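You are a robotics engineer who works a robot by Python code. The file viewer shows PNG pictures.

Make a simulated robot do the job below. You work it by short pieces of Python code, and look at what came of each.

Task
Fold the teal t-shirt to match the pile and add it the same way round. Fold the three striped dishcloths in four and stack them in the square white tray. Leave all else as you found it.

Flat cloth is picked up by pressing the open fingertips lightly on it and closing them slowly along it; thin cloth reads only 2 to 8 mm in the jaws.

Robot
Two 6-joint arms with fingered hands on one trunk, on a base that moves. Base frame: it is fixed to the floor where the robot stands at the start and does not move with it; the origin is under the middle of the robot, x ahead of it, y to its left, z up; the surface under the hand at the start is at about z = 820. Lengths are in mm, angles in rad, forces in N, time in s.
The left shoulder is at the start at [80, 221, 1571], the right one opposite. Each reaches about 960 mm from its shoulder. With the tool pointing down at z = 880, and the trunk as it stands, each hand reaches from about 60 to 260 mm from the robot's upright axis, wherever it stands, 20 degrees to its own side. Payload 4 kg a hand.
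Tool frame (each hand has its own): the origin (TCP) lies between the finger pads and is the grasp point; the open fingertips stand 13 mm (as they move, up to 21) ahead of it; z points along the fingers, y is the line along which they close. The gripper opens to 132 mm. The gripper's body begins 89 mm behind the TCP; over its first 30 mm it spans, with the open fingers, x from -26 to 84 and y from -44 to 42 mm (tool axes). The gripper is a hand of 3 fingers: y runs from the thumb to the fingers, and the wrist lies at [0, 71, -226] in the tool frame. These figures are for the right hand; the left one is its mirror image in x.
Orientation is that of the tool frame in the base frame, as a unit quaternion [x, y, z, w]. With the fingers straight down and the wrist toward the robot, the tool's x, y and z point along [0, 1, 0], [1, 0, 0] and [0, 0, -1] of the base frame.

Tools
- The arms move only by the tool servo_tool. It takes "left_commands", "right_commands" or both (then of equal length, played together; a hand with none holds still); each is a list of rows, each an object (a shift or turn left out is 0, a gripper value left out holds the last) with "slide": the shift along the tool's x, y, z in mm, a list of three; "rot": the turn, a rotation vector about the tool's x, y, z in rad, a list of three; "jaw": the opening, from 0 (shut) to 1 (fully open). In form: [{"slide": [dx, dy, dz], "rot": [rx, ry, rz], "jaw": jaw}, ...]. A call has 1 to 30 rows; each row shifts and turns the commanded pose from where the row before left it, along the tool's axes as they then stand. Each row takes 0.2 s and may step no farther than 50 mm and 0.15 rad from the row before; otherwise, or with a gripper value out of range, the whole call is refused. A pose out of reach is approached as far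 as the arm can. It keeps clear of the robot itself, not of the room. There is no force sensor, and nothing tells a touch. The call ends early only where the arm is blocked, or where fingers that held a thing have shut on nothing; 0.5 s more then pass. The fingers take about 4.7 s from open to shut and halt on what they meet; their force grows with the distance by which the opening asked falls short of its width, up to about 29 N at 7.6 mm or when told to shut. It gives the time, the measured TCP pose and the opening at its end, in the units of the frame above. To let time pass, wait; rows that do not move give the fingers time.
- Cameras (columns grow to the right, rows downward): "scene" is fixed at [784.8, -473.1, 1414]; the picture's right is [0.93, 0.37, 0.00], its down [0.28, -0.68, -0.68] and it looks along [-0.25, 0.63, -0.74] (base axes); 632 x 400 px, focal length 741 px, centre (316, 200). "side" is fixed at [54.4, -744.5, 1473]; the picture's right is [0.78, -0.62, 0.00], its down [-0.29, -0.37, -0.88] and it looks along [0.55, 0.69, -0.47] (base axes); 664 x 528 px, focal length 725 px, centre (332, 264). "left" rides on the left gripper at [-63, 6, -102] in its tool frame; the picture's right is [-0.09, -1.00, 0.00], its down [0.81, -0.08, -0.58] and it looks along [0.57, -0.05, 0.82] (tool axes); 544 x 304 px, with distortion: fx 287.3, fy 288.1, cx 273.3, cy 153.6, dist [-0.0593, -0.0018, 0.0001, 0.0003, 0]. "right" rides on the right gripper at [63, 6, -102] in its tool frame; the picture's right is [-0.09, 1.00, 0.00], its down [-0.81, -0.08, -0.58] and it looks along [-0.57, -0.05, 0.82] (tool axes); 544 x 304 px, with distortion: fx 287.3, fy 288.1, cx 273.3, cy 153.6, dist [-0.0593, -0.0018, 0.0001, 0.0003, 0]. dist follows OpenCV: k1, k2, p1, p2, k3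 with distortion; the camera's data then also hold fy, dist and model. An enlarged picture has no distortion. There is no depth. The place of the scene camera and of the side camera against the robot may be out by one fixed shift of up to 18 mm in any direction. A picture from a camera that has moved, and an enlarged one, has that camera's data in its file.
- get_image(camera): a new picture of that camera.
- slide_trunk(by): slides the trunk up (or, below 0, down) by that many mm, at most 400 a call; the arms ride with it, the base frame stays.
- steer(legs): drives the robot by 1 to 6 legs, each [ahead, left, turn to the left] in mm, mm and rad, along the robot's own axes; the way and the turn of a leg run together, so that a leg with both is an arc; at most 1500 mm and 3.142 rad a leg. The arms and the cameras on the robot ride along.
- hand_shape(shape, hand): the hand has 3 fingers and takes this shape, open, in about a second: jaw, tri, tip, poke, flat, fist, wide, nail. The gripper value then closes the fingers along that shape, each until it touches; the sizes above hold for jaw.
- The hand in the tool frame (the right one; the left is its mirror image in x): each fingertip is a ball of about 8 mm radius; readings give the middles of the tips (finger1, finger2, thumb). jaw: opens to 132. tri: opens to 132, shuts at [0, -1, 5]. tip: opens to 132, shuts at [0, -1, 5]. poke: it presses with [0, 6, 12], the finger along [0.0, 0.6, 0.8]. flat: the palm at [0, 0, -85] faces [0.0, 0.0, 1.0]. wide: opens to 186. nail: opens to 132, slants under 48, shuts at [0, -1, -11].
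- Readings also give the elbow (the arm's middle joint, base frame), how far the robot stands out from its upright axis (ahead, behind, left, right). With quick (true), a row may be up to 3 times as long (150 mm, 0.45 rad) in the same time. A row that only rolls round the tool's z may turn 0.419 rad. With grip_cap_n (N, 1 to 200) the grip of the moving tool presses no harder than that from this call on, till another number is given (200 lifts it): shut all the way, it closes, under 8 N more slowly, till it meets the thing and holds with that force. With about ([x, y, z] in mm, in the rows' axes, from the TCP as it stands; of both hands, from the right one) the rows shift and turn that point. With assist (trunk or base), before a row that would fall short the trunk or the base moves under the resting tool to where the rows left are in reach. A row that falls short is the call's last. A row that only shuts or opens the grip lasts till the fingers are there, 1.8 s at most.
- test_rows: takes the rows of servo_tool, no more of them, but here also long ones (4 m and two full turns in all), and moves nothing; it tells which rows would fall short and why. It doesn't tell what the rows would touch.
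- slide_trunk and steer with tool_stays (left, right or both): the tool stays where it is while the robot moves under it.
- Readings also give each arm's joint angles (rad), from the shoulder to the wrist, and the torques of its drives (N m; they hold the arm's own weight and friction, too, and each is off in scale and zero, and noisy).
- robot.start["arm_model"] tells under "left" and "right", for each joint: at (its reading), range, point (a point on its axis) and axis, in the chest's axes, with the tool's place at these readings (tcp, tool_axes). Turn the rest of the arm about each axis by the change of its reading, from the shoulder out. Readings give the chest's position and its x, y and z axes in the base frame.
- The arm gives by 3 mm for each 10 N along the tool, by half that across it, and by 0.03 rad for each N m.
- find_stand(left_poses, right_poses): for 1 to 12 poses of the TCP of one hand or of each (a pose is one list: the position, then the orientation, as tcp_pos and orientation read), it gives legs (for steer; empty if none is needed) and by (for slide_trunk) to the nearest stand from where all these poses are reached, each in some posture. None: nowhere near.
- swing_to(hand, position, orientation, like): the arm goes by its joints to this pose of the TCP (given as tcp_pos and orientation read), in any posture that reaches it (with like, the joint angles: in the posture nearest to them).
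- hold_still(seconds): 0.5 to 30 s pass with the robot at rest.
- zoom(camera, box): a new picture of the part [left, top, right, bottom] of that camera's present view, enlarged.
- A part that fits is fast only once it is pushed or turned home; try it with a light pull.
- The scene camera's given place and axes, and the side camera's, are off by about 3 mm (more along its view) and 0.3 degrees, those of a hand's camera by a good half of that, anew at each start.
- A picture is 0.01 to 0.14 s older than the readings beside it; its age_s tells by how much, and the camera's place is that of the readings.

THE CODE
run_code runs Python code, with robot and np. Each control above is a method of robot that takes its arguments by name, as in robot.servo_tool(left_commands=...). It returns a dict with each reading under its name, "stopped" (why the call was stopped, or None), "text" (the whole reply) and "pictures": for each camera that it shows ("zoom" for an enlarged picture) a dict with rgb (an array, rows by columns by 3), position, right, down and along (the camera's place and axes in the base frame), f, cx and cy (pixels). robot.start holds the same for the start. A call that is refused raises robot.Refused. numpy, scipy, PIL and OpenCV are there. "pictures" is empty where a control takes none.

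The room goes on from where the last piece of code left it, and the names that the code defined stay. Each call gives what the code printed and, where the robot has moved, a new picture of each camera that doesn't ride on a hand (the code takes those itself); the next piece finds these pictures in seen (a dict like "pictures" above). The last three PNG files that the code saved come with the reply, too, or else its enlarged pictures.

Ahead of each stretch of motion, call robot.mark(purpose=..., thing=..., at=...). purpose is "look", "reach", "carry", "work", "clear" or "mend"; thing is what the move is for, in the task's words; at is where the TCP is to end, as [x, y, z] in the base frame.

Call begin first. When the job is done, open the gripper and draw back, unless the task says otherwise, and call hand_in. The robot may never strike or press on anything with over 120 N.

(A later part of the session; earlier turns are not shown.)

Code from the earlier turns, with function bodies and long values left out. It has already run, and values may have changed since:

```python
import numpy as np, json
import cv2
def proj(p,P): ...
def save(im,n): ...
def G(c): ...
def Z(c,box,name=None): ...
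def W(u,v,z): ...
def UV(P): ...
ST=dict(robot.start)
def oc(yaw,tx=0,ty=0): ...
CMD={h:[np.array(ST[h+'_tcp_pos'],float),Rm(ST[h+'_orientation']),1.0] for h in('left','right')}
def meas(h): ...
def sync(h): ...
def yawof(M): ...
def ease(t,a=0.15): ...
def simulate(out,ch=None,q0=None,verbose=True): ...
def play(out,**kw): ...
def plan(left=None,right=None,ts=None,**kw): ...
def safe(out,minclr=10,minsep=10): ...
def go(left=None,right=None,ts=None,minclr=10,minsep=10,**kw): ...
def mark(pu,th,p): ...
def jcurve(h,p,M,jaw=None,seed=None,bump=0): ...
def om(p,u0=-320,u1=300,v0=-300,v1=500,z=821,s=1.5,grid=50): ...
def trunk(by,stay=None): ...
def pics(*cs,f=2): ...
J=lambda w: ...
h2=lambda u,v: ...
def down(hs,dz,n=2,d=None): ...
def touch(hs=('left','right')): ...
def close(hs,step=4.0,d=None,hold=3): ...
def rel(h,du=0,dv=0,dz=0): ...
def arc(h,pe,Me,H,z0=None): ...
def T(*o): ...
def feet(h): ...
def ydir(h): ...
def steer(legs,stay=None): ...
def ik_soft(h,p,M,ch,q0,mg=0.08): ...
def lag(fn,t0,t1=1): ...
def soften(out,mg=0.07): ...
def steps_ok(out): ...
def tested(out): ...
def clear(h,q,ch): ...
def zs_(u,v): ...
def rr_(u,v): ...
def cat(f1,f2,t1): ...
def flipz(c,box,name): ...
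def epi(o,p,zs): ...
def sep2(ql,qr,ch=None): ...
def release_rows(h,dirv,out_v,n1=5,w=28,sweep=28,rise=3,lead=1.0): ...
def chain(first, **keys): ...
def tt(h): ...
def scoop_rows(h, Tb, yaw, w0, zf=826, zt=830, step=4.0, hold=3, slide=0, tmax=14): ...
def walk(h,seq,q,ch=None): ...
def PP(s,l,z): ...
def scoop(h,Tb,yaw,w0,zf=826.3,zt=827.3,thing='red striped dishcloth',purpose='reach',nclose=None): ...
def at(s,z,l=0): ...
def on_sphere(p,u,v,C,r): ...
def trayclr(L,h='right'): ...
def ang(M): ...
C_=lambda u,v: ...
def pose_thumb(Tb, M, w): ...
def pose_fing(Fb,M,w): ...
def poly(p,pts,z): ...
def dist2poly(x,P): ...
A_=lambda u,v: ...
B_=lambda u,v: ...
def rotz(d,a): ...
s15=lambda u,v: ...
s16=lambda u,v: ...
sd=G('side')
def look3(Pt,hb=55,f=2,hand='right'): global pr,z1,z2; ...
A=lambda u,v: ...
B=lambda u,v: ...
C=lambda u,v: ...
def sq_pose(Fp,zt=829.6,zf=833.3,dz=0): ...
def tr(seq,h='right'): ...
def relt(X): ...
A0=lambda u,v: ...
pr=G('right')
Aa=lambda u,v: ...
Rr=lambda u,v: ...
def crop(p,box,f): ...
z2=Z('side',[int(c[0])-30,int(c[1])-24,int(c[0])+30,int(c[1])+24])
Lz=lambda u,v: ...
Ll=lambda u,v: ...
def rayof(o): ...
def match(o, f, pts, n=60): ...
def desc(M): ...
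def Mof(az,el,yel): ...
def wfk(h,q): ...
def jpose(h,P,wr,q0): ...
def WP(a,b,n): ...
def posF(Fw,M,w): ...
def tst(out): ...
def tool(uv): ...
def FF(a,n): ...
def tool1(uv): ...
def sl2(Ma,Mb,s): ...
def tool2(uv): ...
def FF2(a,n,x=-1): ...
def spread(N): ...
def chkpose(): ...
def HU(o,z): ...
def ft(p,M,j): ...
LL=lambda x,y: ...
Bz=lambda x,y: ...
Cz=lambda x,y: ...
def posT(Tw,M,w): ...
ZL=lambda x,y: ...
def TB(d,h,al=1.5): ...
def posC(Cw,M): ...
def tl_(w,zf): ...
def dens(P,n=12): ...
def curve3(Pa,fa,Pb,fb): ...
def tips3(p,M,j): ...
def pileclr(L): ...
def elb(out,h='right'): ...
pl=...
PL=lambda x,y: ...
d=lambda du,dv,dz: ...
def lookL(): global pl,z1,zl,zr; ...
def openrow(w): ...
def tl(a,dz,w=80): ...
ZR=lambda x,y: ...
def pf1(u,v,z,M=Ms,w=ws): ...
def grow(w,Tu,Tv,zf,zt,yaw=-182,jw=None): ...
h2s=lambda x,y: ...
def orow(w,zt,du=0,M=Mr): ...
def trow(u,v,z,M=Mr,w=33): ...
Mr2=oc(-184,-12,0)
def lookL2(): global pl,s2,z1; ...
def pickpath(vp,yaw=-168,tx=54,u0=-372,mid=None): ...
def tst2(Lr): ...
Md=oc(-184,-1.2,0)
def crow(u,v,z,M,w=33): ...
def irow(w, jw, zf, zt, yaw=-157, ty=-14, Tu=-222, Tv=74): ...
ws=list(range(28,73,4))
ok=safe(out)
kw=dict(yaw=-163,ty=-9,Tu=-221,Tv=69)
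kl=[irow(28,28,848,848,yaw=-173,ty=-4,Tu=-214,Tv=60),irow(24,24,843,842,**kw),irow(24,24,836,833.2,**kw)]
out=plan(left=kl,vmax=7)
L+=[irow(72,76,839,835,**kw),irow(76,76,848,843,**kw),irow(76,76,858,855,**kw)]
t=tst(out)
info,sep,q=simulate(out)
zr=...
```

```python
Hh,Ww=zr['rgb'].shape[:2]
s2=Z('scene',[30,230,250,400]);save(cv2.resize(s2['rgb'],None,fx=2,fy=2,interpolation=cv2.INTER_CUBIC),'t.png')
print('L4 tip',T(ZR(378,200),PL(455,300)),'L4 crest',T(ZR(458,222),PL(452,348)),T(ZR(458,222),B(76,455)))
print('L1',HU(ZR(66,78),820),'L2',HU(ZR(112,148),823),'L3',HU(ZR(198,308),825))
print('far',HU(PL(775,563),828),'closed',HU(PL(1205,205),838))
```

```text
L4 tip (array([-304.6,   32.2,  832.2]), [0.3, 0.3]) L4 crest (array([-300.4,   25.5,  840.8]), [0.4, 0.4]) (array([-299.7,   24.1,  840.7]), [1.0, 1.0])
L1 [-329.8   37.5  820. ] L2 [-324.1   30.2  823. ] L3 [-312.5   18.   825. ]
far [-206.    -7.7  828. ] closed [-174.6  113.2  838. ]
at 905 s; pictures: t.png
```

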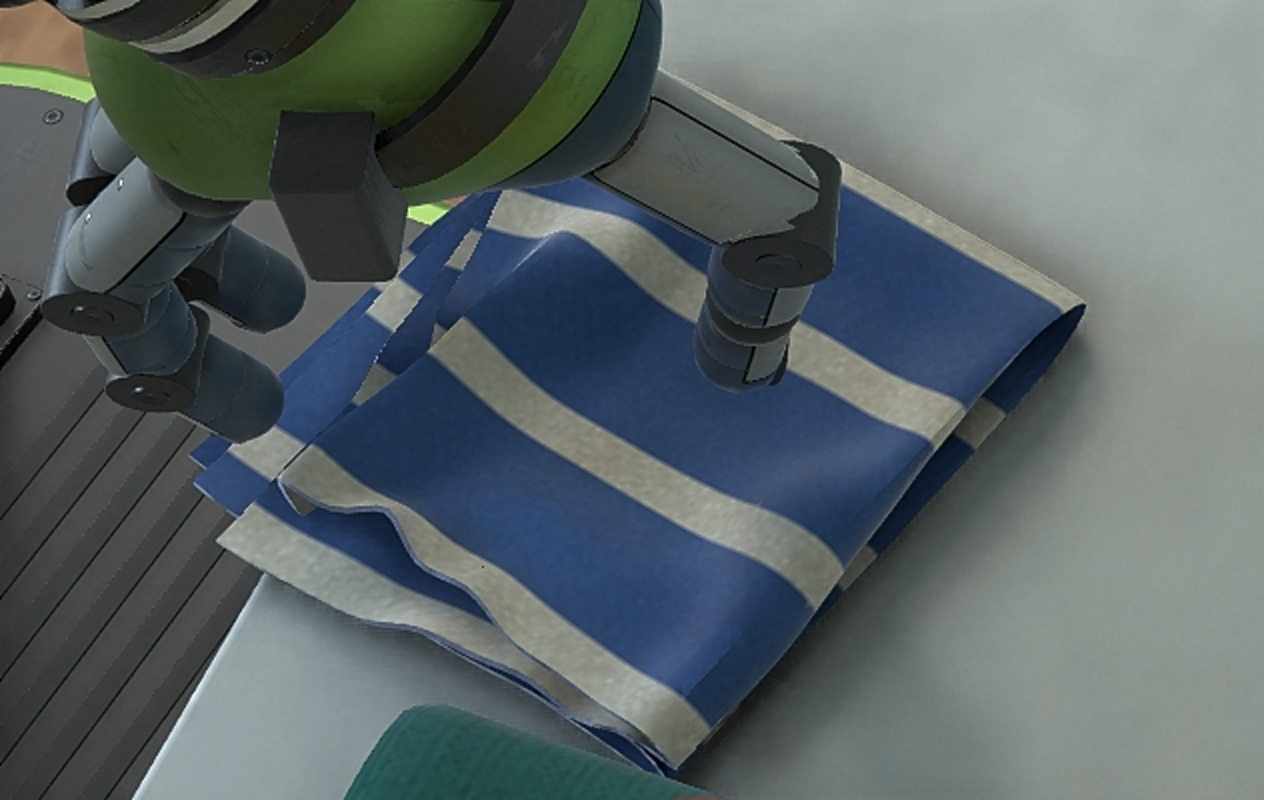

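```python
sync('left')
Md=oc(-184,-1.2,0);Me=oc(-198,-1.2,0)
kl=[crow(-285,47,860,oc(-174,-2,-4),50),crow(-262,50.4,851,Md),crow(-262.4,50.4,838,Md),crow(-262.4,50.4,832.4,Md)]
kl[0]=(kl[0][0],kl[0][1],J(33))
out=plan(left=kl,vmax=7)
n0=len(out['left'])
N=8
for i in range(1,N+1):
    s=ease(i/N,0.15);out['left'].append(crow(-262.4+s*(-27.6),50.4+s*9.6,832.4,oc(-184-14*s,-1.2,0)))
for r_ in out['left'][::3]+out['left'][-1:]: print(tips3(*r_))
t=tst(out);print(n0,len(out['left']),t[:100]);ok=safe(out)
if ok and t.startswith('every row'):
    mark('carry','blue striped dishcloth',out['left'][-1][0]);play(out);chkpose();lookL2()
    zr=Z('right',[130,90,290,190]);save(cv2.resize(zr['rgb'][::-1,::-1],None,fx=2.4,fy=2.4,interpolation=cv2.INTER_CUBIC),'e.png')
    s2=Z('scene',[0,230,240,400]);save(cv2.resize(s2['rgb'],None,fx=2,fy=2,interpolation=cv2.INTER_CUBIC),'t.png')
    save(cv2.resize(pl['rgb'],None,fx=2.4,fy=2.4,interpolation=cv2.INTER_CUBIC),'d.png')
```

```text
[array([-285.5,   37. ,  856.8]), array([-292.2,   59.8,  860.4]), array([-241.9,   62.5,  856.5])]
[array([-282.7,   36.2,  858.2]), array([-288.1,   59.4,  861.1]), array([-237.7,   59.1,  857.9])]
[array([-278.5,   35.8,  858.8]), array([-282.2,   59.4,  861. ]), array([-232. ,   55.2,  858.7])]
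[array([-273.6,   36.2,  858.8]), array([-275.5,   60.1,  860.2]), array([-225.7,   52. ,  858.9])]
[array([-266.2,   37.1,  856.3]), array([-266.3,   61.1,  857. ]), array([-217.3,   49.2,  856.3])]
[array([-262.8,   38.4,  850.4]), array([-261.2,   62.4,  850.4]), array([-213.1,   47. ,  850.4])]
[array([-263.2,   38.4,  833.6]), array([-261.6,   62.4,  833.6]), array([-213.5,   47. ,  833.5])]
[array([-269.5,   40.5,  832.4]), array([-266.6,   64.3,  832.4]), array([-219.4,   46.5,  832.4])]
[array([-283. ,   44.9,  832.4]), array([-277.5,   68.3,  832.4]), array([-232.5,   45.5,  832.4])]
[array([-293.7,   48.6,  832.4]), array([-286.3,   71.4,  832.4]), array([-243.4,   44.9,  832.4])]
[array([-293.7,   48.6,  832.4]), array([-286.3,   71.4,  832.4]), array([-243.4,   44.9,  832.4])]
20 28 every row is in reach
left fingertips at the last pose, as now bent (base frame): [[407.0, -160.0, 8
rows 28 [ikerr,jmargin,clear,dq] {'left': [0, 0.66, (94, 'cam/top'), 0.04]} sep 64 {'left': [-0.81, 0.28, 0.0, 1.12, -0.49, -0.88, -2.3]}
left [-265.    52.5  837.4] err 1.7 0.009 w 32.7 [-0.819, 0.271, 0.0, 1.134, -0.503, -0.89, -2.299]
right [-346.3 -100.   927.6] err 1.3 0.005 w 63.3 [0.674, -0.316, 0.0, 1.909, 1.065, -1.365, 1.707]
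stopped None
[array([-284.5,   71.7,  832.2]), array([-290.8,   48.4,  832.8]), array([-240.1,   44.6,  833.1])] x az-108 el-0 y az162 el1 z az137 el-89
at 911 s; pictures: scene, side, e.png, t.png, d.png
```

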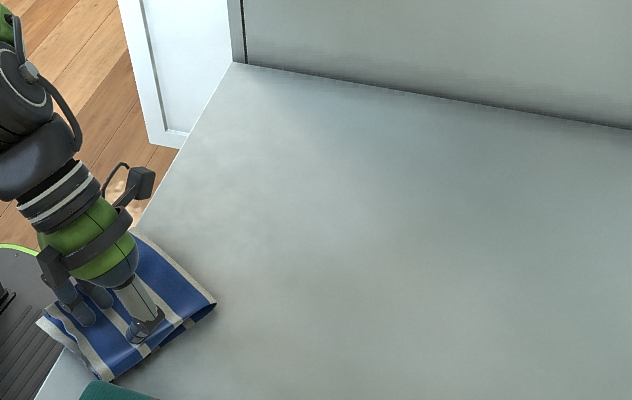

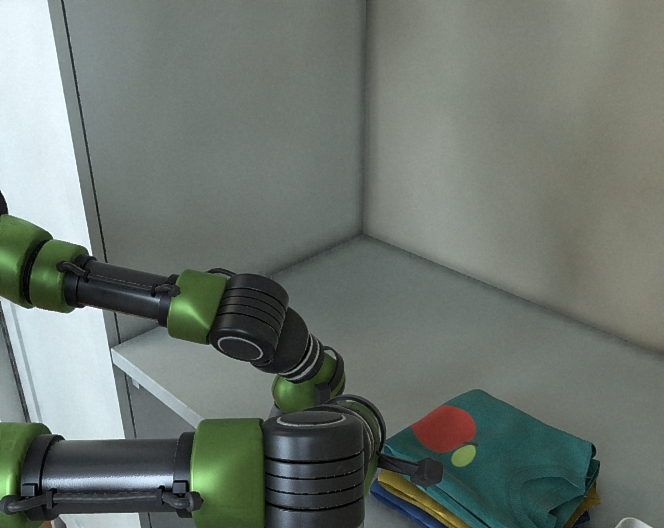

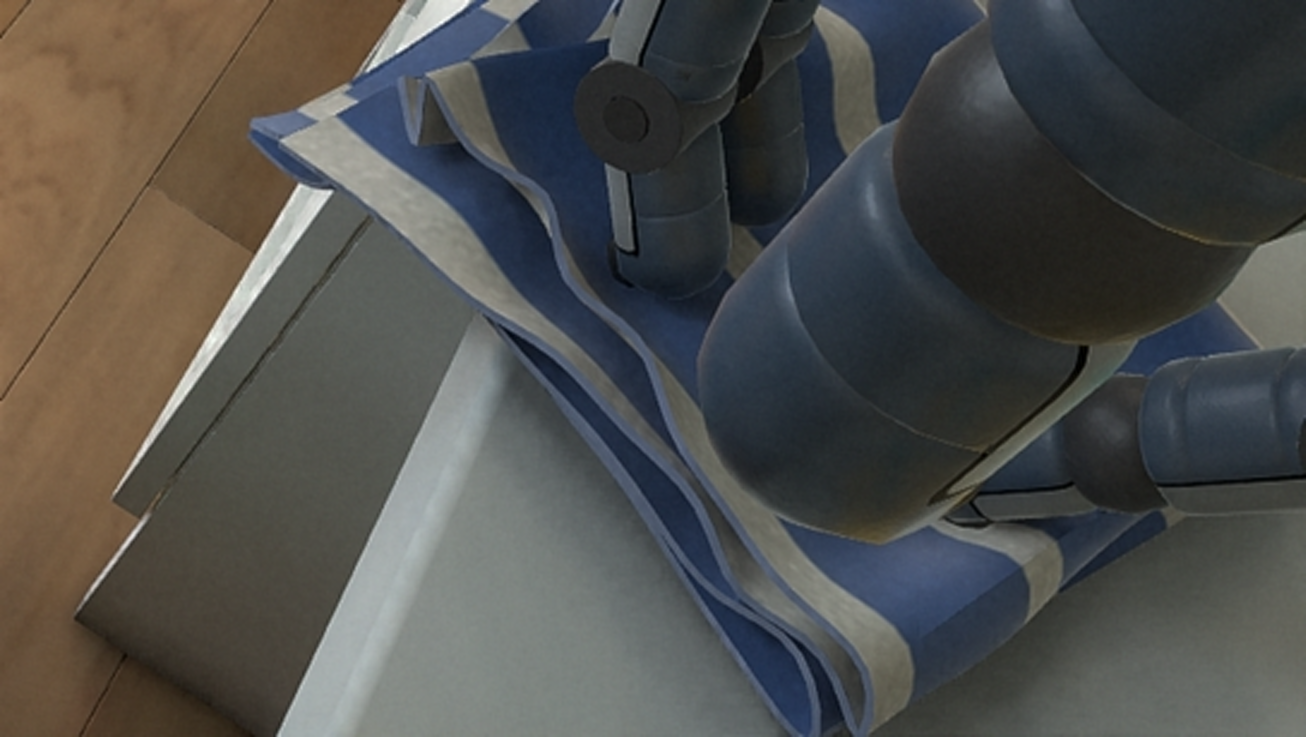

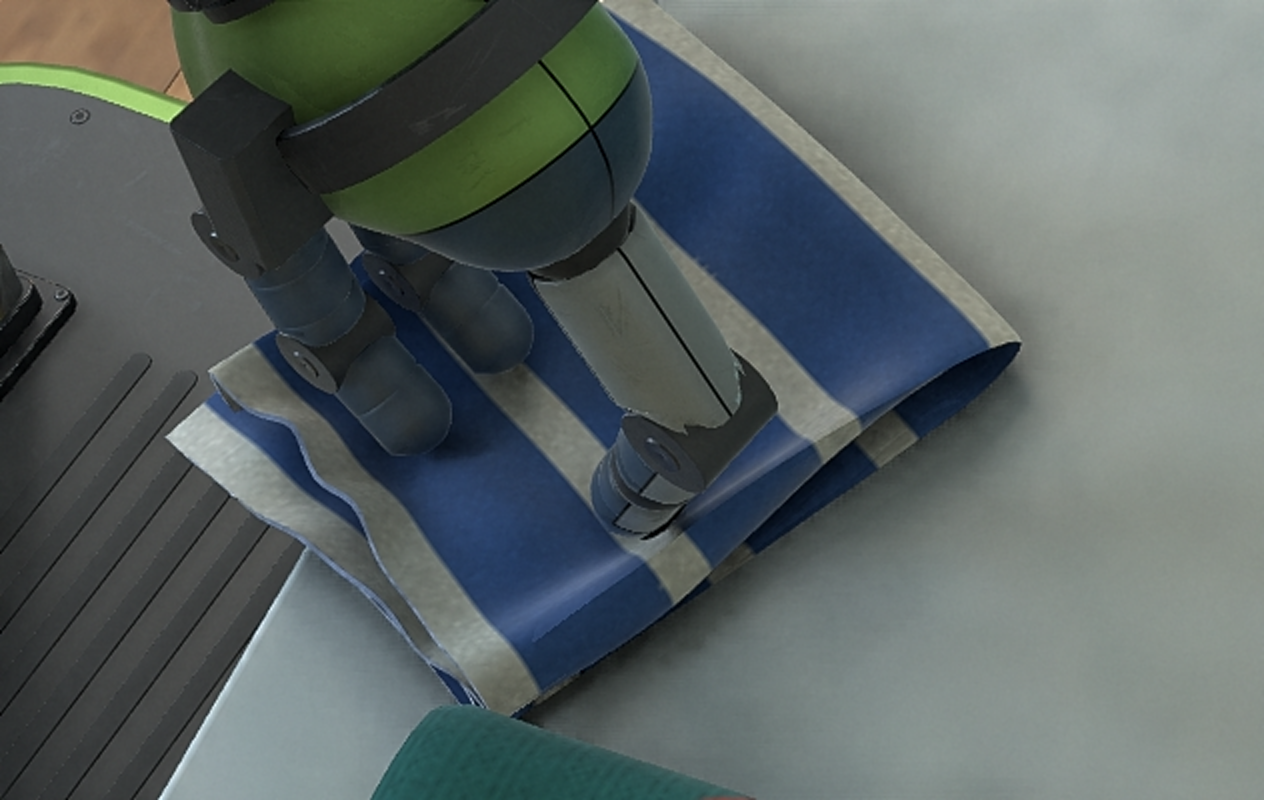

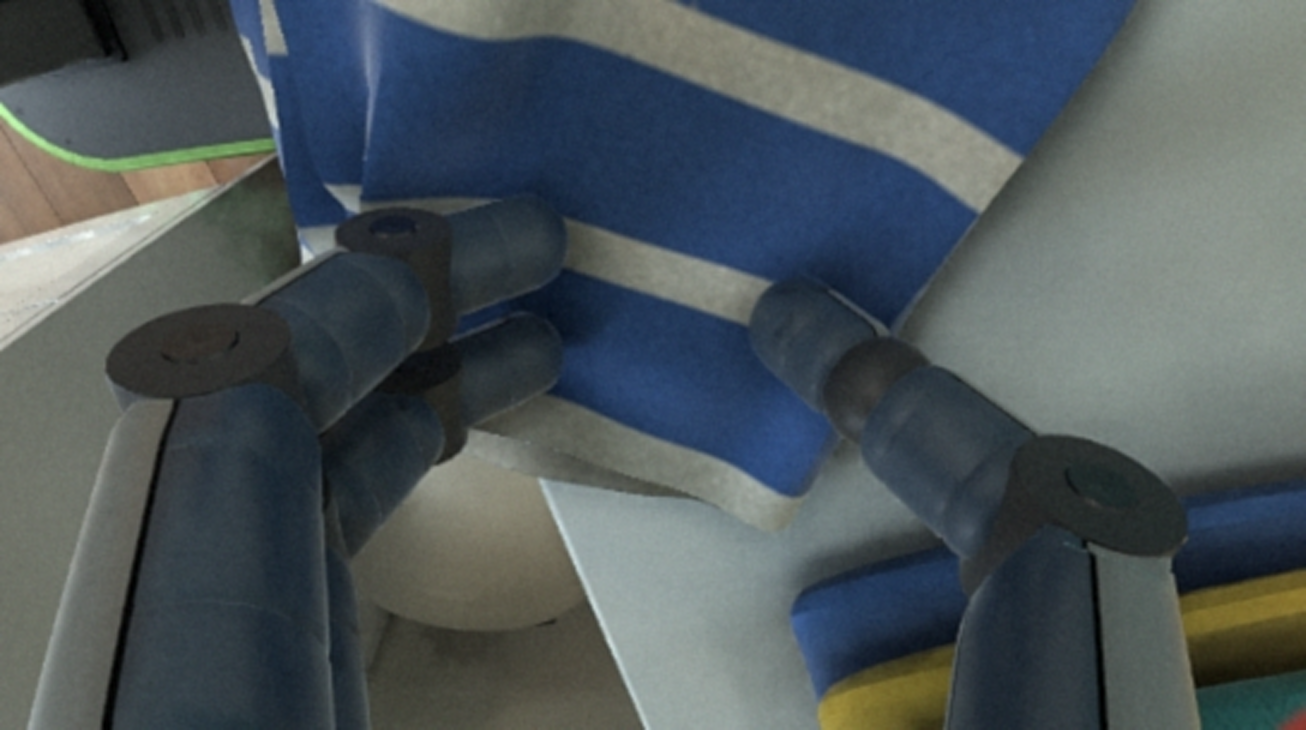

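```python
Hh,Ww=zr['rgb'].shape[:2]
print('L3',T(h2s(167,437),ZR(283,142)),'L4 crest',T(h2s(210,372),ZR(428,75)))
p0,M0=CMD['left'][0].copy(),CMD['left'][1].copy()
L0=[(p0+d(1,0,3),M0,J(33)),(p0+d(1,0,10),M0,J(33)),(p0+d(0,2,24),M0,J(33))]
t=tst({'left':L0});print(t[:40])
sv=[x.copy() if hasattr(x,'copy') else x for x in CMD['left']]
CMD['left']=list(L0[-1])
o2=plan(left=[(W(-280,110,905),oc(-192,4,0),J(33)),(W(-345,250,945),oc(-180,12,0),J(33)),(W(-388,335,950),oc(-173,16,0),J(33))],vmax=36)
CMD['left']=sv
out={'left':L0+o2['left']}
t=tst(out);print(len(out['left']),t[:100]);ok=safe(out)
if ok and t.startswith('every row'):
    mark('clear','blue striped dishcloth',out['left'][-1][0]);play(out);chkpose()
    zr=Z('right',[130,90,290,190]);save(cv2.resize(zr['rgb'][::-1,::-1],None,fx=2.4,fy=2.4,interpolation=cv2.INTER_CUBIC),'e.png')
    s2=Z('scene',[0,230,240,400]);save(cv2.resize(s2['rgb'],None,fx=2,fy=2,interpolation=cv2.INTER_CUBIC),'t.png')
    pl=G('left');c0=proj(pl,W(-305,60,820));print(c0);x,y=int(c0[0]),int(min(c0[1],264))
    zl=Z('left',[x-70,y-40,x+70,y+40]);save(cv2.resize(zl['rgb'],None,fx=2,fy=2,interpolation=cv2.INTER_CUBIC),'d.png')
```

```text
L3 (array([-343.5,   37. ,  819. ]), [0.9, 0.9]) L4 crest (array([-332. ,   43.5,  837.7]), [1.0, 1.0])
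every row is in reach
left fingertips at
15 every row is in reach
left fingertips at the last pose, as now bent (base frame): [[271.0, 92.0, 939
rows 15 [ikerr,jmargin,clear,dq] {'left': [0, 0.37, (97, 'cam/top'), 0.14]} sep 102 {'left': [-0.84, -0.6, 0.0, 2.19, -0.91, -1.19, -1.87]}
left [-386.5  335.   950.9] err 1.8 0.008 w 33.0 [-0.853, -0.607, 0.0, 2.196, -0.918, -1.194, -1.873]
right [-346.5  -99.2  928. ] err 1.7 0.006 w 63.3 [0.674, -0.314, 0.0, 1.908, 1.065, -1.365, 1.709]
stopped None
[262.2 259.6]
at 915 s; pictures: scene, side, e.png, t.png, d.png
```

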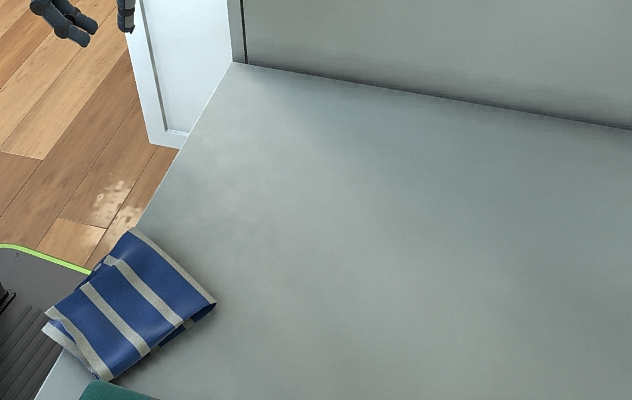

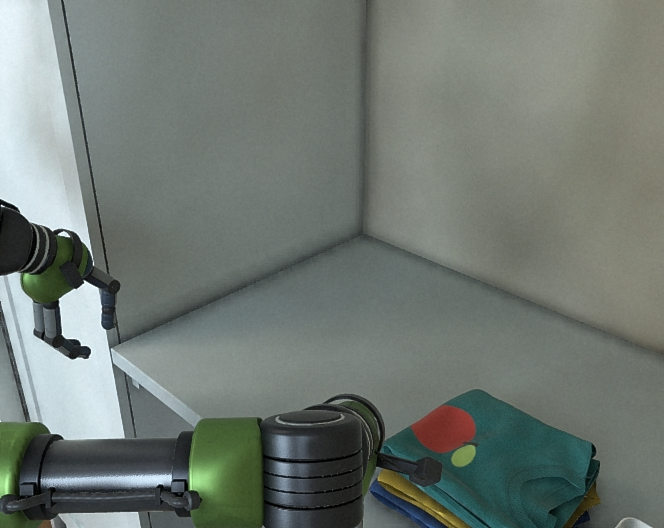

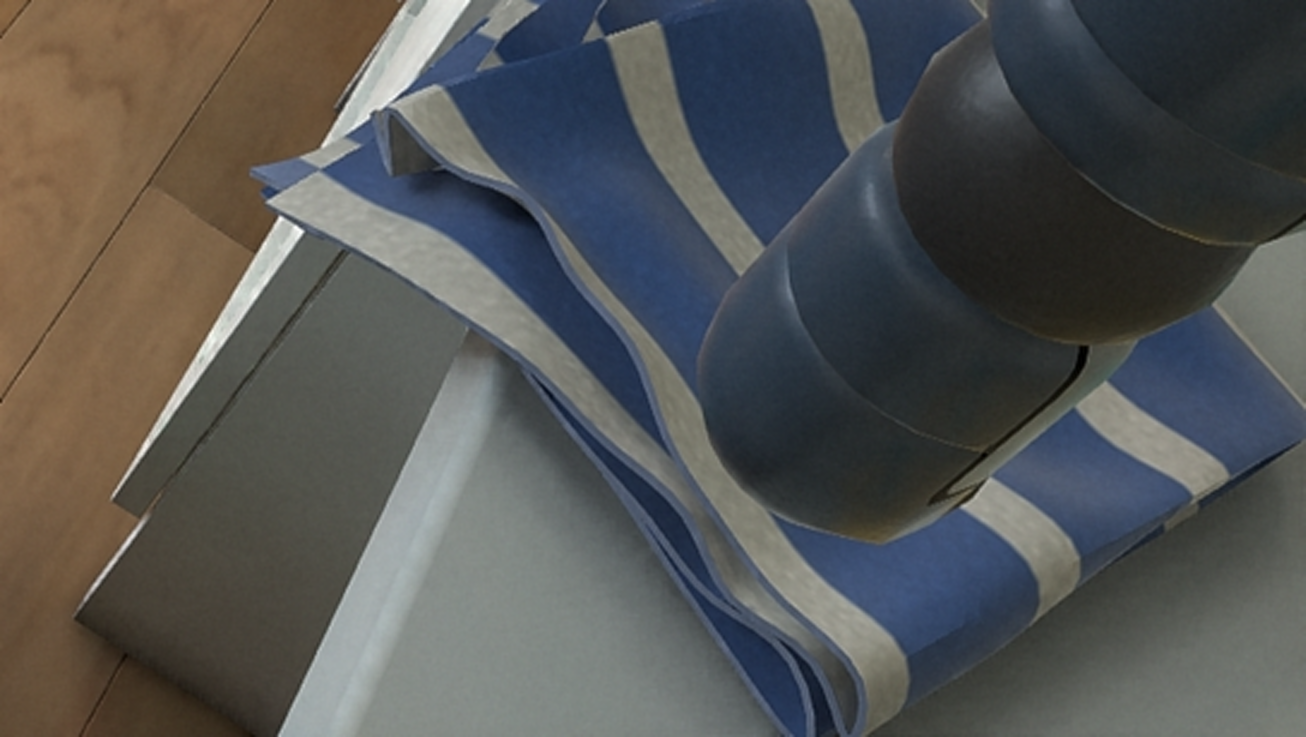

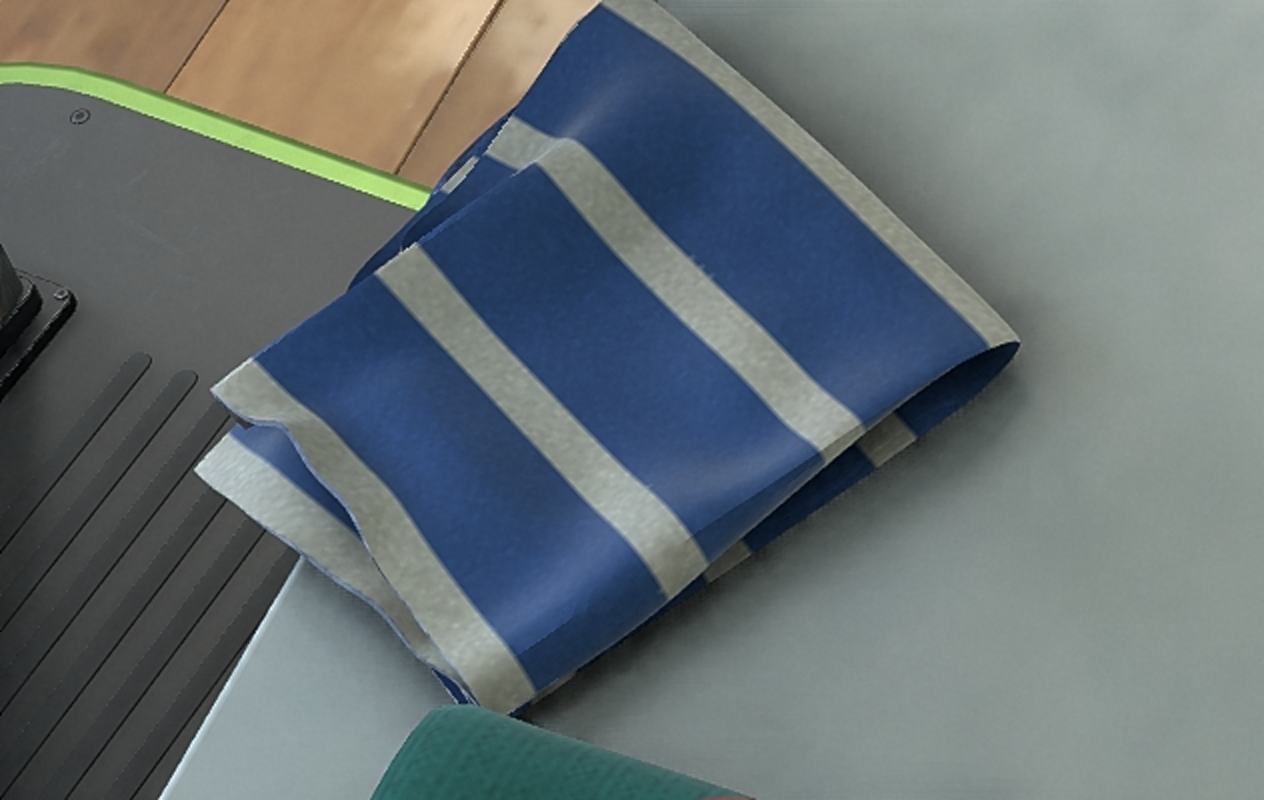

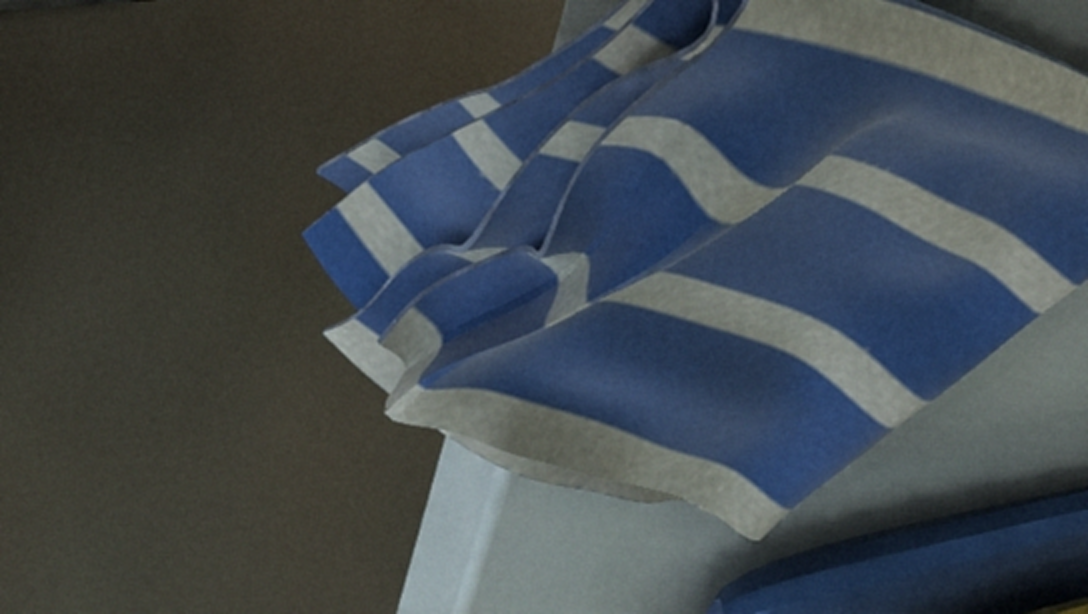

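```python
Hh,Ww=zr['rgb'].shape[:2]
print('L1',T(ZL(317,172),ZR(262,190)),'L2',T(ZL(303,235),ZR(250,172)))
print('L3',T(ZL(323,333),ZR(266,203)),T(ZL(323,333),h2s(194,468)))
print('L4 tip',T(ZL(380,343),ZR(372,115)),'crest',T(ZL(386,408),ZR(385,108)),T(ZL(386,408),h2s(210,390)))
print('crest2',T(ZL(600,300),h2s(375,272)),T(ZL(655,272),h2s(417,243)))
print('far',T(ZL(757,542),ZR(862,735)),'closed',HU(h2s(1020,345),838))
for q in[(445,432),(420,535),(400,605)]: print('edge low',HU(ZL(*q),800))
for q in[(512,472),(490,545),(478,605)]: print('edge top',HU(ZL(*q),820))
print('hem at edge',HU(h2s(300,555),822))
```

```text
L1 (array([-342.3,   62. ,  786.4]), [0.5, 0.5]) L2 (array([-345.6,   55. ,  795.1]), [0.4, 0.4])
L3 (array([-341.7,   40. ,  806.3]), [0.5, 0.5]) (array([-341.9,   38.2,  805.1]), [0.2, 0.2])
L4 tip (array([-335.3,   54. ,  819.3]), [0.3, 0.3]) crest (array([-334.9,   47. ,  827.9]), [0.3, 0.3]) (array([-335. ,   44.8,  826.7]), [0.5, 0.5])
crest2 (array([-307.2,   77.2,  834.6]), [5.4, 5.4]) (array([-300.3,   85.5,  836.5]), [6.4, 6.4])
far (array([-248.9,   -9.9,  833.7]), [0.9, 0.9]) closed [-176.8   90.5  838. ]
edge low [-309.2   -8.5  800. ]
edge low [-308.7  -46.3  800. ]
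edge low [-309.   -73.9  800. ]
edge top [-302.2    6.9  820. ]
edge top [-302.3  -18.7  820. ]
edge top [-301.   -41.4  820. ]
hem at edge [-301.9   16.8  822. ]
at 915 s; pictures: none, as the robot has not moved
```

```python
sync('right')
clothp=np.array([(-342,62,786),(-345.6,55,795),(-342,39,806),(-335,54,819),(-335,46,828),(-320,64,834),(-305,82,838),(-330,75,800),(-330,45,805),(-318,100,812),(-320,30,820),(-290,55,833),(-270,60,834),(-250,65,835),(-300,140,846),(-290,110,842)],float)
def balls(p,M,j):
    w=j*132
    S=[((s*12,w/2+8,5),9) for s in(-1,1)]+[((s*13,w/2+25,-10),12.5) for s in(-1,1)]+[((s*13,w/2+33,-26),11) for s in(-1,1)]+[((s*13,w*.4+41,-42),12) for s in(-1,1)]+[((0,-w/2-9,4),10),((0,-w/2-28,-14),12),((0,-w*.4-46,-38),14),((0,0,-110),35),((63,6,-102),25)]
    return [(UV(p+M@np.array(c,float)),r) for c,r in S]
def cl(row):
    bs=balls(*row)
    a=min(np.linalg.norm(clothp-c,axis=1).min()-r for c,r in bs)
    b=min(np.linalg.norm([max(0,-303-c[0]),max(0,c[2]-820,780-c[2])])-r for c,r in bs)
    return round(a),round(b)
vp=52;yaw=-167;Mp=oc(yaw,54,0);dv=np.tan(np.radians(yaw+180))
F=lambda u,z,w,M=Mp:(posF(W(u,vp+(u+316.5)*dv,z),M,w),M,J(w))
ks=[(W(-318,-35,925),oc(-155,14,0),J(90)),(W(-316,28,905),oc(yaw,16,0),J(90)),F(-378,830,90,oc(yaw,34,0)),F(-376,778,90,oc(yaw,50,0)),F(-345,767,90),F(-317.5,768,90)]
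out=plan(right=ks,vmax=26)
print(len(out['right']),tst(out)[:200]);simulate(out);print(pileclr(out['right']))
for r_ in out['right']: print(ft(*r_),cl(r_))
```

```text
18 every row is in reach
right fingertips at the last pose, as now bent (base frame): [[410.0, -197.0, 779.0], [403.0, -174.0, 778.0], [450.0, -170.0, 844.0]]
rows 18 [ikerr,jmargin,clear,dq] {'right': [0, 0.09, (39, 'cam/top'), 0.69]} sep 195 {'right': [-0.08, -0.31, 0.0, 1.17, 2.77, -0.82, 0.28]}
38
(array([-385.2, -119.2,  904. ]), array([-300. ,  -70.1,  943.6])) (150, 104)
(array([-378.9, -107.6,  905. ]), array([-292.1,  -59.5,  942.2])) (144, 101)
(array([-370.1,  -88.4,  906.2]), array([-280.8,  -41.9,  939.4])) (134, 97)
(array([-364.3,  -66.8,  907. ]), array([-272.4,  -22.4,  935.8])) (120, 95)
(array([-363.6,  -42.7,  905.4]), array([-269.2,   -2.9,  932.7])) (106, 93)
(array([-363.7,  -14.2,  898.6]), array([-267.1,   18.8,  927.1])) (83, 88)
(array([-364.1,   10. ,  889.6]), array([-265.7,   35.9,  919.3])) (65, 82)
(array([-364.5,   21.9,  877.8]), array([-267.1,   44.4,  913.1])) (52, 73)
(array([-368.9,   29.8,  862.3]), array([-275. ,   51.5,  906.4])) (41, 67)
(array([-374.8,   35.5,  845.6]), array([-285.1,   56.2,  898.2])) (37, 65)
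(array([-378.1,   37.8,  829. ]), array([-293.3,   57.4,  889.6])) (34, 60)
(array([-378.8,   38. ,  811.1]), array([-299.7,   56.3,  879.3])) (28, 50)
(array([-378.5,   37.9,  793.1]), array([-305.6,   54.7,  868.3])) (27, 39)
(array([-376.2,   38.2,  778.6]), array([-310.2,   53.5,  860.1])) (21, 31)
(array([-355.8,   42.9,  768.7]), array([-294.2,   57.1,  853.8])) (12, 25)
(array([-333.8,   48. ,  767.1]), array([-273.9,   61.8,  853.4])) (11, 22)
(array([-321.6,   50.8,  767.6]), array([-261.7,   64.7,  854. ])) (11, 11)
(array([-317.5,   51.8,  768. ]), array([-257.6,   65.6,  854.3])) (11, 8)
at 915 s; pictures: scene, side
```

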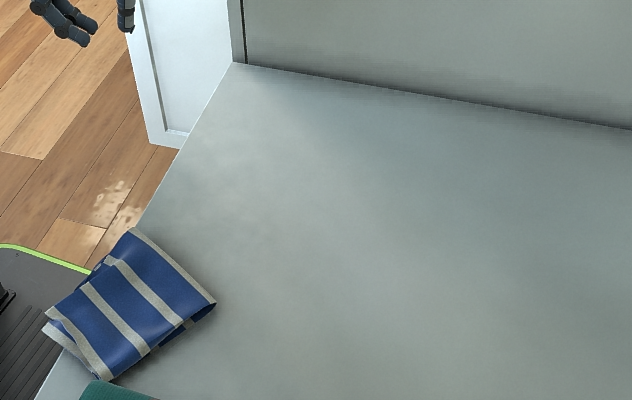

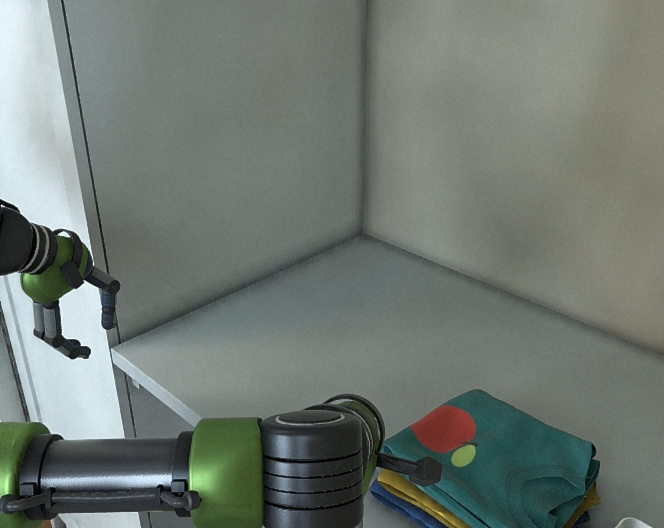

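```python
for yaw,y1,vm in[(-163,-163,28),(-163,-160,30),(-160,-160,32),(-165,-160,35)]:
    Mp=oc(yaw,54,0);dv=np.tan(np.radians(yaw+180))
    F=lambda u,z,w,M=Mp:(posF(W(u,vp+(u+316.5)*dv,z),M,w),M,J(w))
    ks=[(W(-318,-35,925),oc(-155,14,0),J(90)),(W(-316,vm,900),oc(y1-2,16,0),J(90)),F(-374,826,90,oc(y1,34,0)),F(-372,778,90,oc(y1,50,0)),F(-345,767,90),F(-317.5,768,90)]
    out=plan(right=ks,vmax=22,wmax=.1)
    print(yaw,y1,len(out['right']),tst(out).split('\n')[0][:150]);simulate(out);print(min(cl(r_) for r_ in out['right']))
    print([(float(q[0]),float(q[1]),float(q[4]),float(q[5])) for q in elb(out)][8:])
```

```text
-163 -163 22 every row is in reach
rows 22 [ikerr,jmargin,clear,dq] {'right': [0, 0.28, (34, 'cam/top'), 0.4]} sep 194 {'right': [0.0, -0.3, 0.0, 1.16, 2.58, -0.87, 0.42]}
(11, 7)
[(-0.02, -0.42, 0.52, -0.65), (-0.04, -0.44, 0.61, -0.55), (-0.03, -0.47, 0.82, -0.45), (-0.02, -0.5, 1.14, -0.39), (-0.0, -0.51, 1.53, -0.39), (0.03, -0.52, 1.85, -0.46), (0.07, -0.51, 2.07, -0.56), (0.12, -0.49, 2.21, -0.69), (0.16, -0.46, 2.3, -0.82), (0.15, -0.41, 2.39, -0.9), (0.08, -0.35, 2.5, -0.92), (0.03, -0.32, 2.55, -0.89), (0.01, -0.31, 2.57, -0.87), (0.0, -0.3, 2.58, -0.87)]
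-163 -160 22 every row is in reach
rows 22 [ikerr,jmargin,clear,dq] {'right': [0, 0.28, (34, 'cam/top'), 0.33]} sep 194 {'right': [0.0, -0.3, 0.0, 1.16, 2.58, -0.87, 0.42]}
(11, 7)
[(-0.0, -0.41, 0.59, -0.69), (-0.01, -0.43, 0.68, -0.6), (-0.01, -0.46, 0.89, -0.52), (0.01, -0.49, 1.18, -0.47), (0.04, -0.51, 1.49, -0.48), (0.08, -0.51, 1.76, -0.54), (0.12, -0.5, 1.95, -0.64), (0.18, -0.48, 2.08, -0.76), (0.22, -0.45, 2.17, -0.89), (0.18, -0.4, 2.32, -0.93), (0.08, -0.35, 2.5, -0.92), (0.03, -0.32, 2.55, -0.89), (0.01, -0.31, 2.57, -0.87), (0.0, -0.3, 2.58, -0.87)]
-160 -160 22 every row is in reach
rows 22 [ikerr,jmargin,clear,dq] {'right': [0, 0.41, (30, 'cam/top'), 0.32]} sep 194 {'right': [0.06, -0.29, 0.0, 1.16, 2.45, -0.91, 0.51]}
(11, 7)
[(-0.01, -0.41, 0.58, -0.69), (-0.02, -0.43, 0.67, -0.6), (-0.0, -0.46, 0.89, -0.52), (0.02, -0.49, 1.18, -0.48), (0.06, -0.51, 1.48, -0.5), (0.1, -0.51, 1.74, -0.56), (0.15, -0.5, 1.93, -0.66), (0.2, -0.47, 2.06, -0.78), (0.25, -0.44, 2.15, -0.91), (0.23, -0.4, 2.24, -0.97), (0.15, -0.34, 2.36, -0.97), (0.1, -0.31, 2.42, -0.94), (0.07, -0.3, 2.44, -0.92), (0.06, -0.29, 2.45, -0.91)]
-165 -160 22 every row is in reach
rows 22 [ikerr,jmargin,clear,dq] {'right': [0, 0.19, (37, 'cam/top'), 0.35]} sep 194 {'right': [-0.04, -0.31, 0.0, 1.17, 2.67, -0.84, 0.35]}
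(11, 8)
[(-0.02, -0.41, 0.57, -0.69), (-0.04, -0.43, 0.64, -0.6), (-0.03, -0.46, 0.85, -0.51), (-0.01, -0.49, 1.14, -0.46), (0.02, -0.51, 1.47, -0.46), (0.06, -0.51, 1.75, -0.52), (0.11, -0.5, 1.96, -0.62), (0.16, -0.48, 2.1, -0.75), (0.21, -0.45, 2.19, -0.88), (0.15, -0.41, 2.37, -0.91), (0.03, -0.36, 2.6, -0.89), (-0.01, -0.33, 2.64, -0.86), (-0.03, -0.32, 2.67, -0.85), (-0.04, -0.31, 2.67, -0.84)]
at 915 s; pictures: scene, side
```

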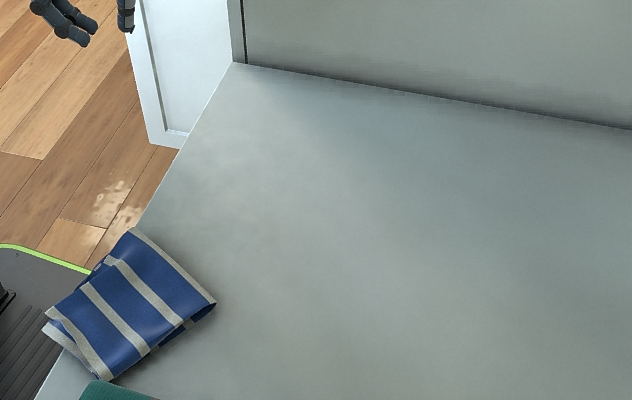

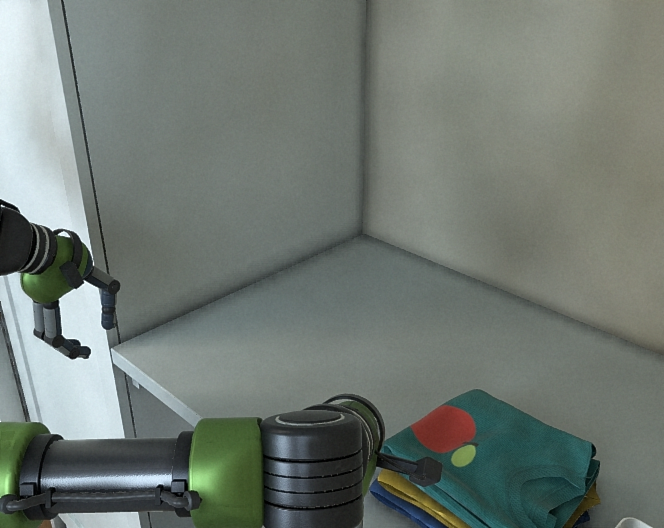

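```python
yaw,y1,vm=-163,-160,30
Mp=oc(yaw,54,0);dv=np.tan(np.radians(yaw+180))
F=lambda u,z,w,M=Mp:(posF(W(u,vp+(u+316.5)*dv,z),M,w),M,J(w))
ks=[(W(-318,-35,925),oc(-155,14,0),J(90)),(W(-316,vm,900),oc(y1-2,16,0),J(90)),F(-374,826,90,oc(y1,34,0)),F(-373,782,90,oc(y1,49,0)),F(-364,769,90,oc(-162,53,0))]
out=plan(right=ks,vmax=22,wmax=.1);t=tst(out);print(len(out['right']),t[:40],min(cl(r_) for r_ in out['right']));ok=safe(out)
def lookP():
    global zl,z2,pr,s2
    zl=Z('left',[192,214,332,294]);save(cv2.resize(zl['rgb'],None,fx=2,fy=2,interpolation=cv2.INTER_CUBIC),'d.png')
    c=proj(sd,W(-318,50,820));x,y=int(c[0]),int(min(c[1],478))
    z2=Z('side',[x-62,y-50,x+62,y+50]);save(cv2.resize(z2['rgb'],None,fx=1.6,fy=1.6,interpolation=cv2.INTER_CUBIC),'c.png')
    pr=G('right');save(cv2.resize(pr['rgb'][::-1,::-1],None,fx=2.4,fy=2.4,interpolation=cv2.INTER_CUBIC),'a.png')
    p,M=meas('right');print([UV(p+M@np.array(c)) for c in ST['right_fingertips']],desc(M))
if ok and t.startswith('every row'):
    mark('reach','blue striped dishcloth',F(-316.5,823,30)[0]);play(out);chkpose();lookP()
```

```text
19 every row is in reach
right fingertips a (16, 25)
rows 19 [ikerr,jmargin,clear,dq] {'right': [0, 0.51, (63, 'cam/top'), 0.33]} sep 194 {'right': [0.19, -0.4, 0.0, 1.24, 2.35, -0.96, 0.56]}
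left [-386.3  335.3  950.6] err 1.8 0.008 w 33.0 [-0.852, -0.606, 0.0, 2.196, -0.918, -1.192, -1.873]
right [-335.5   45.4  813.9] err 2.2 0.007 w 92.1 [0.187, -0.4, 0.0, 1.239, 2.36, -0.967, 0.557]
stopped None
[array([-357.5,   26.6,  767.6]), array([-364.6,   49.2,  767.5]), array([-301.4,   55.7,  853.7])] x az-72 el-0 y az-163 el-53 z az18 el-37
at 920 s; pictures: scene, side, d.png, c.png, a.png
```

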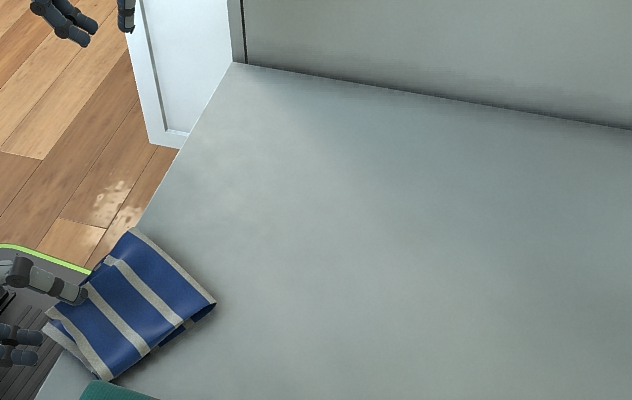

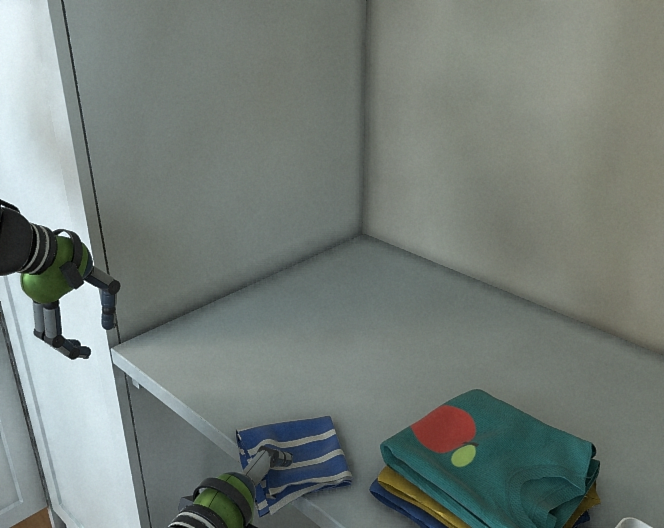

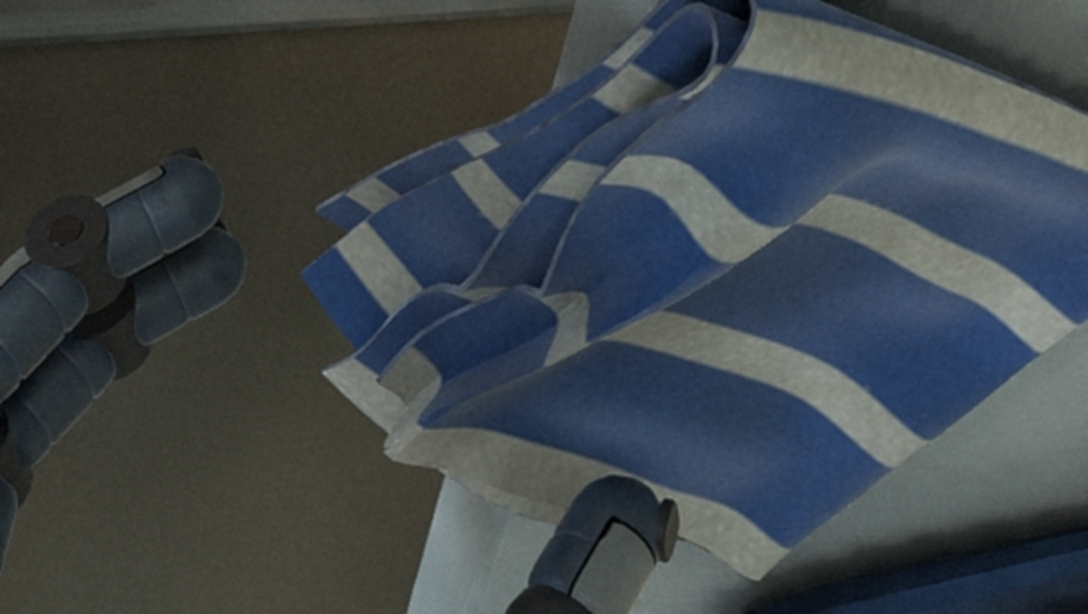

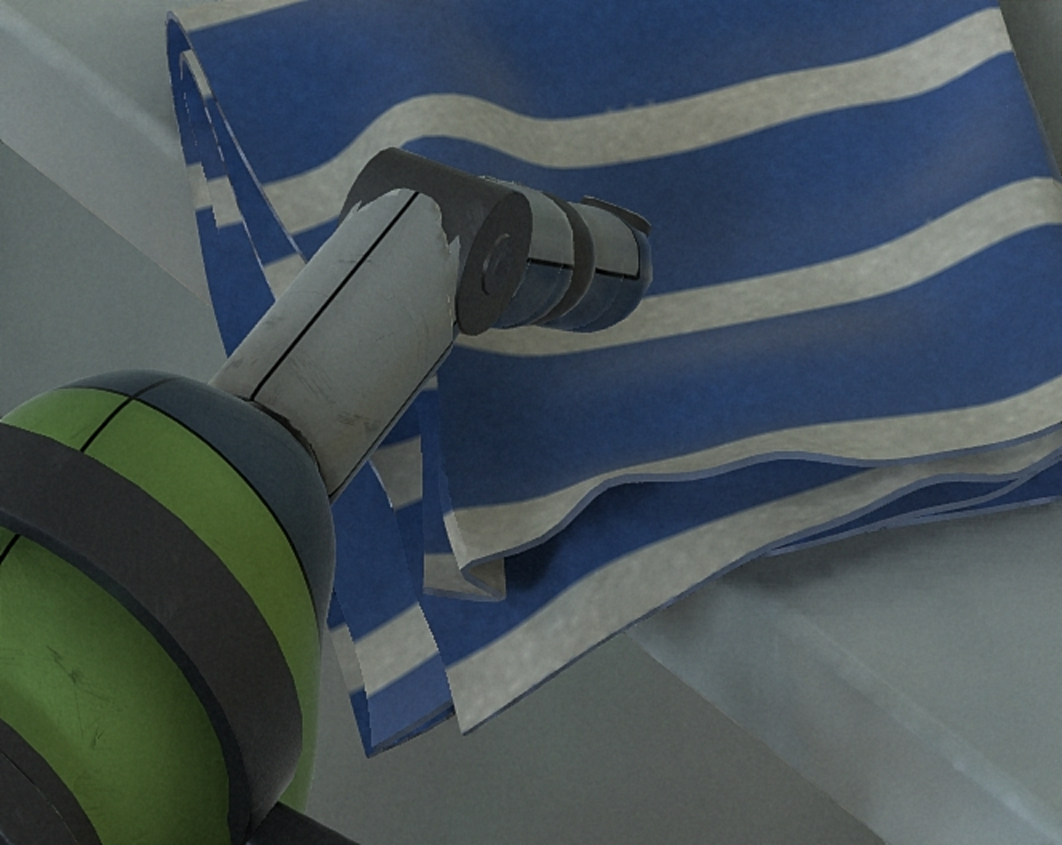

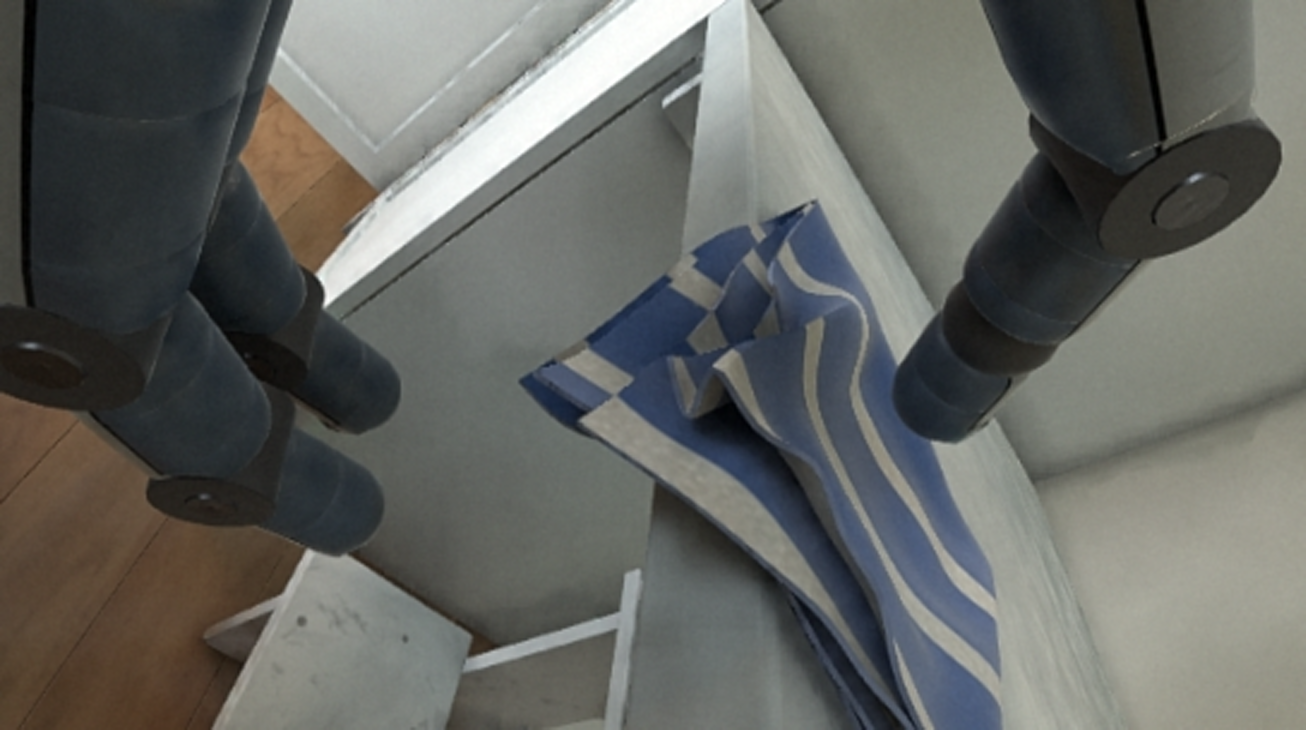

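```python
sync('right');CMD['right'][2]=J(90)
vp=52.5
out=plan(right=[F(-340,767,90),F(-320,770,90)],vmax=14)
n=12
L=[F(-319+2*i/n,770+(823-770)*i/n,90-60*i/n) for i in range(1,n+1)]
out['right']+=L
t=tst(out);print(len(out['right']),t[:40],[cl(r_)[1] for r_ in out['right']]);ok=safe(out)
if ok and t.startswith('every row'):
    play(out);chkpose();lookP()
```

```text
16 every row is in reach
right fingertips a [24, 24, 16, 8, 5, 3, 3, 3, 3, 2, 2, 2, 2, 2, 2, 2]
rows 16 [ikerr,jmargin,clear,dq] {'right': [0, 0.29, (36, 'cam/top'), 0.08]} sep 243 {'right': [0.05, -0.4, 0.0, 1.35, 2.48, -0.82, 0.53]}
left [-386.3  335.3  950.6] err 1.8 0.008 w 33.0 [-0.852, -0.606, 0.0, 2.196, -0.918, -1.192, -1.873]
right [-308.5   55.4  845.3] err 1.0 0.004 w 29.1 [0.042, -0.415, 0.0, 1.365, 2.487, -0.815, 0.517]
stopped None
[array([-313.8,   41.1,  824.7]), array([-320.4,   64.4,  824.9]), array([-292.9,   60. ,  860.7])] x az-73 el0 y az-163 el-54 z az17 el-36
at 924 s; pictures: scene, side, d.png, c.png, a.png
```

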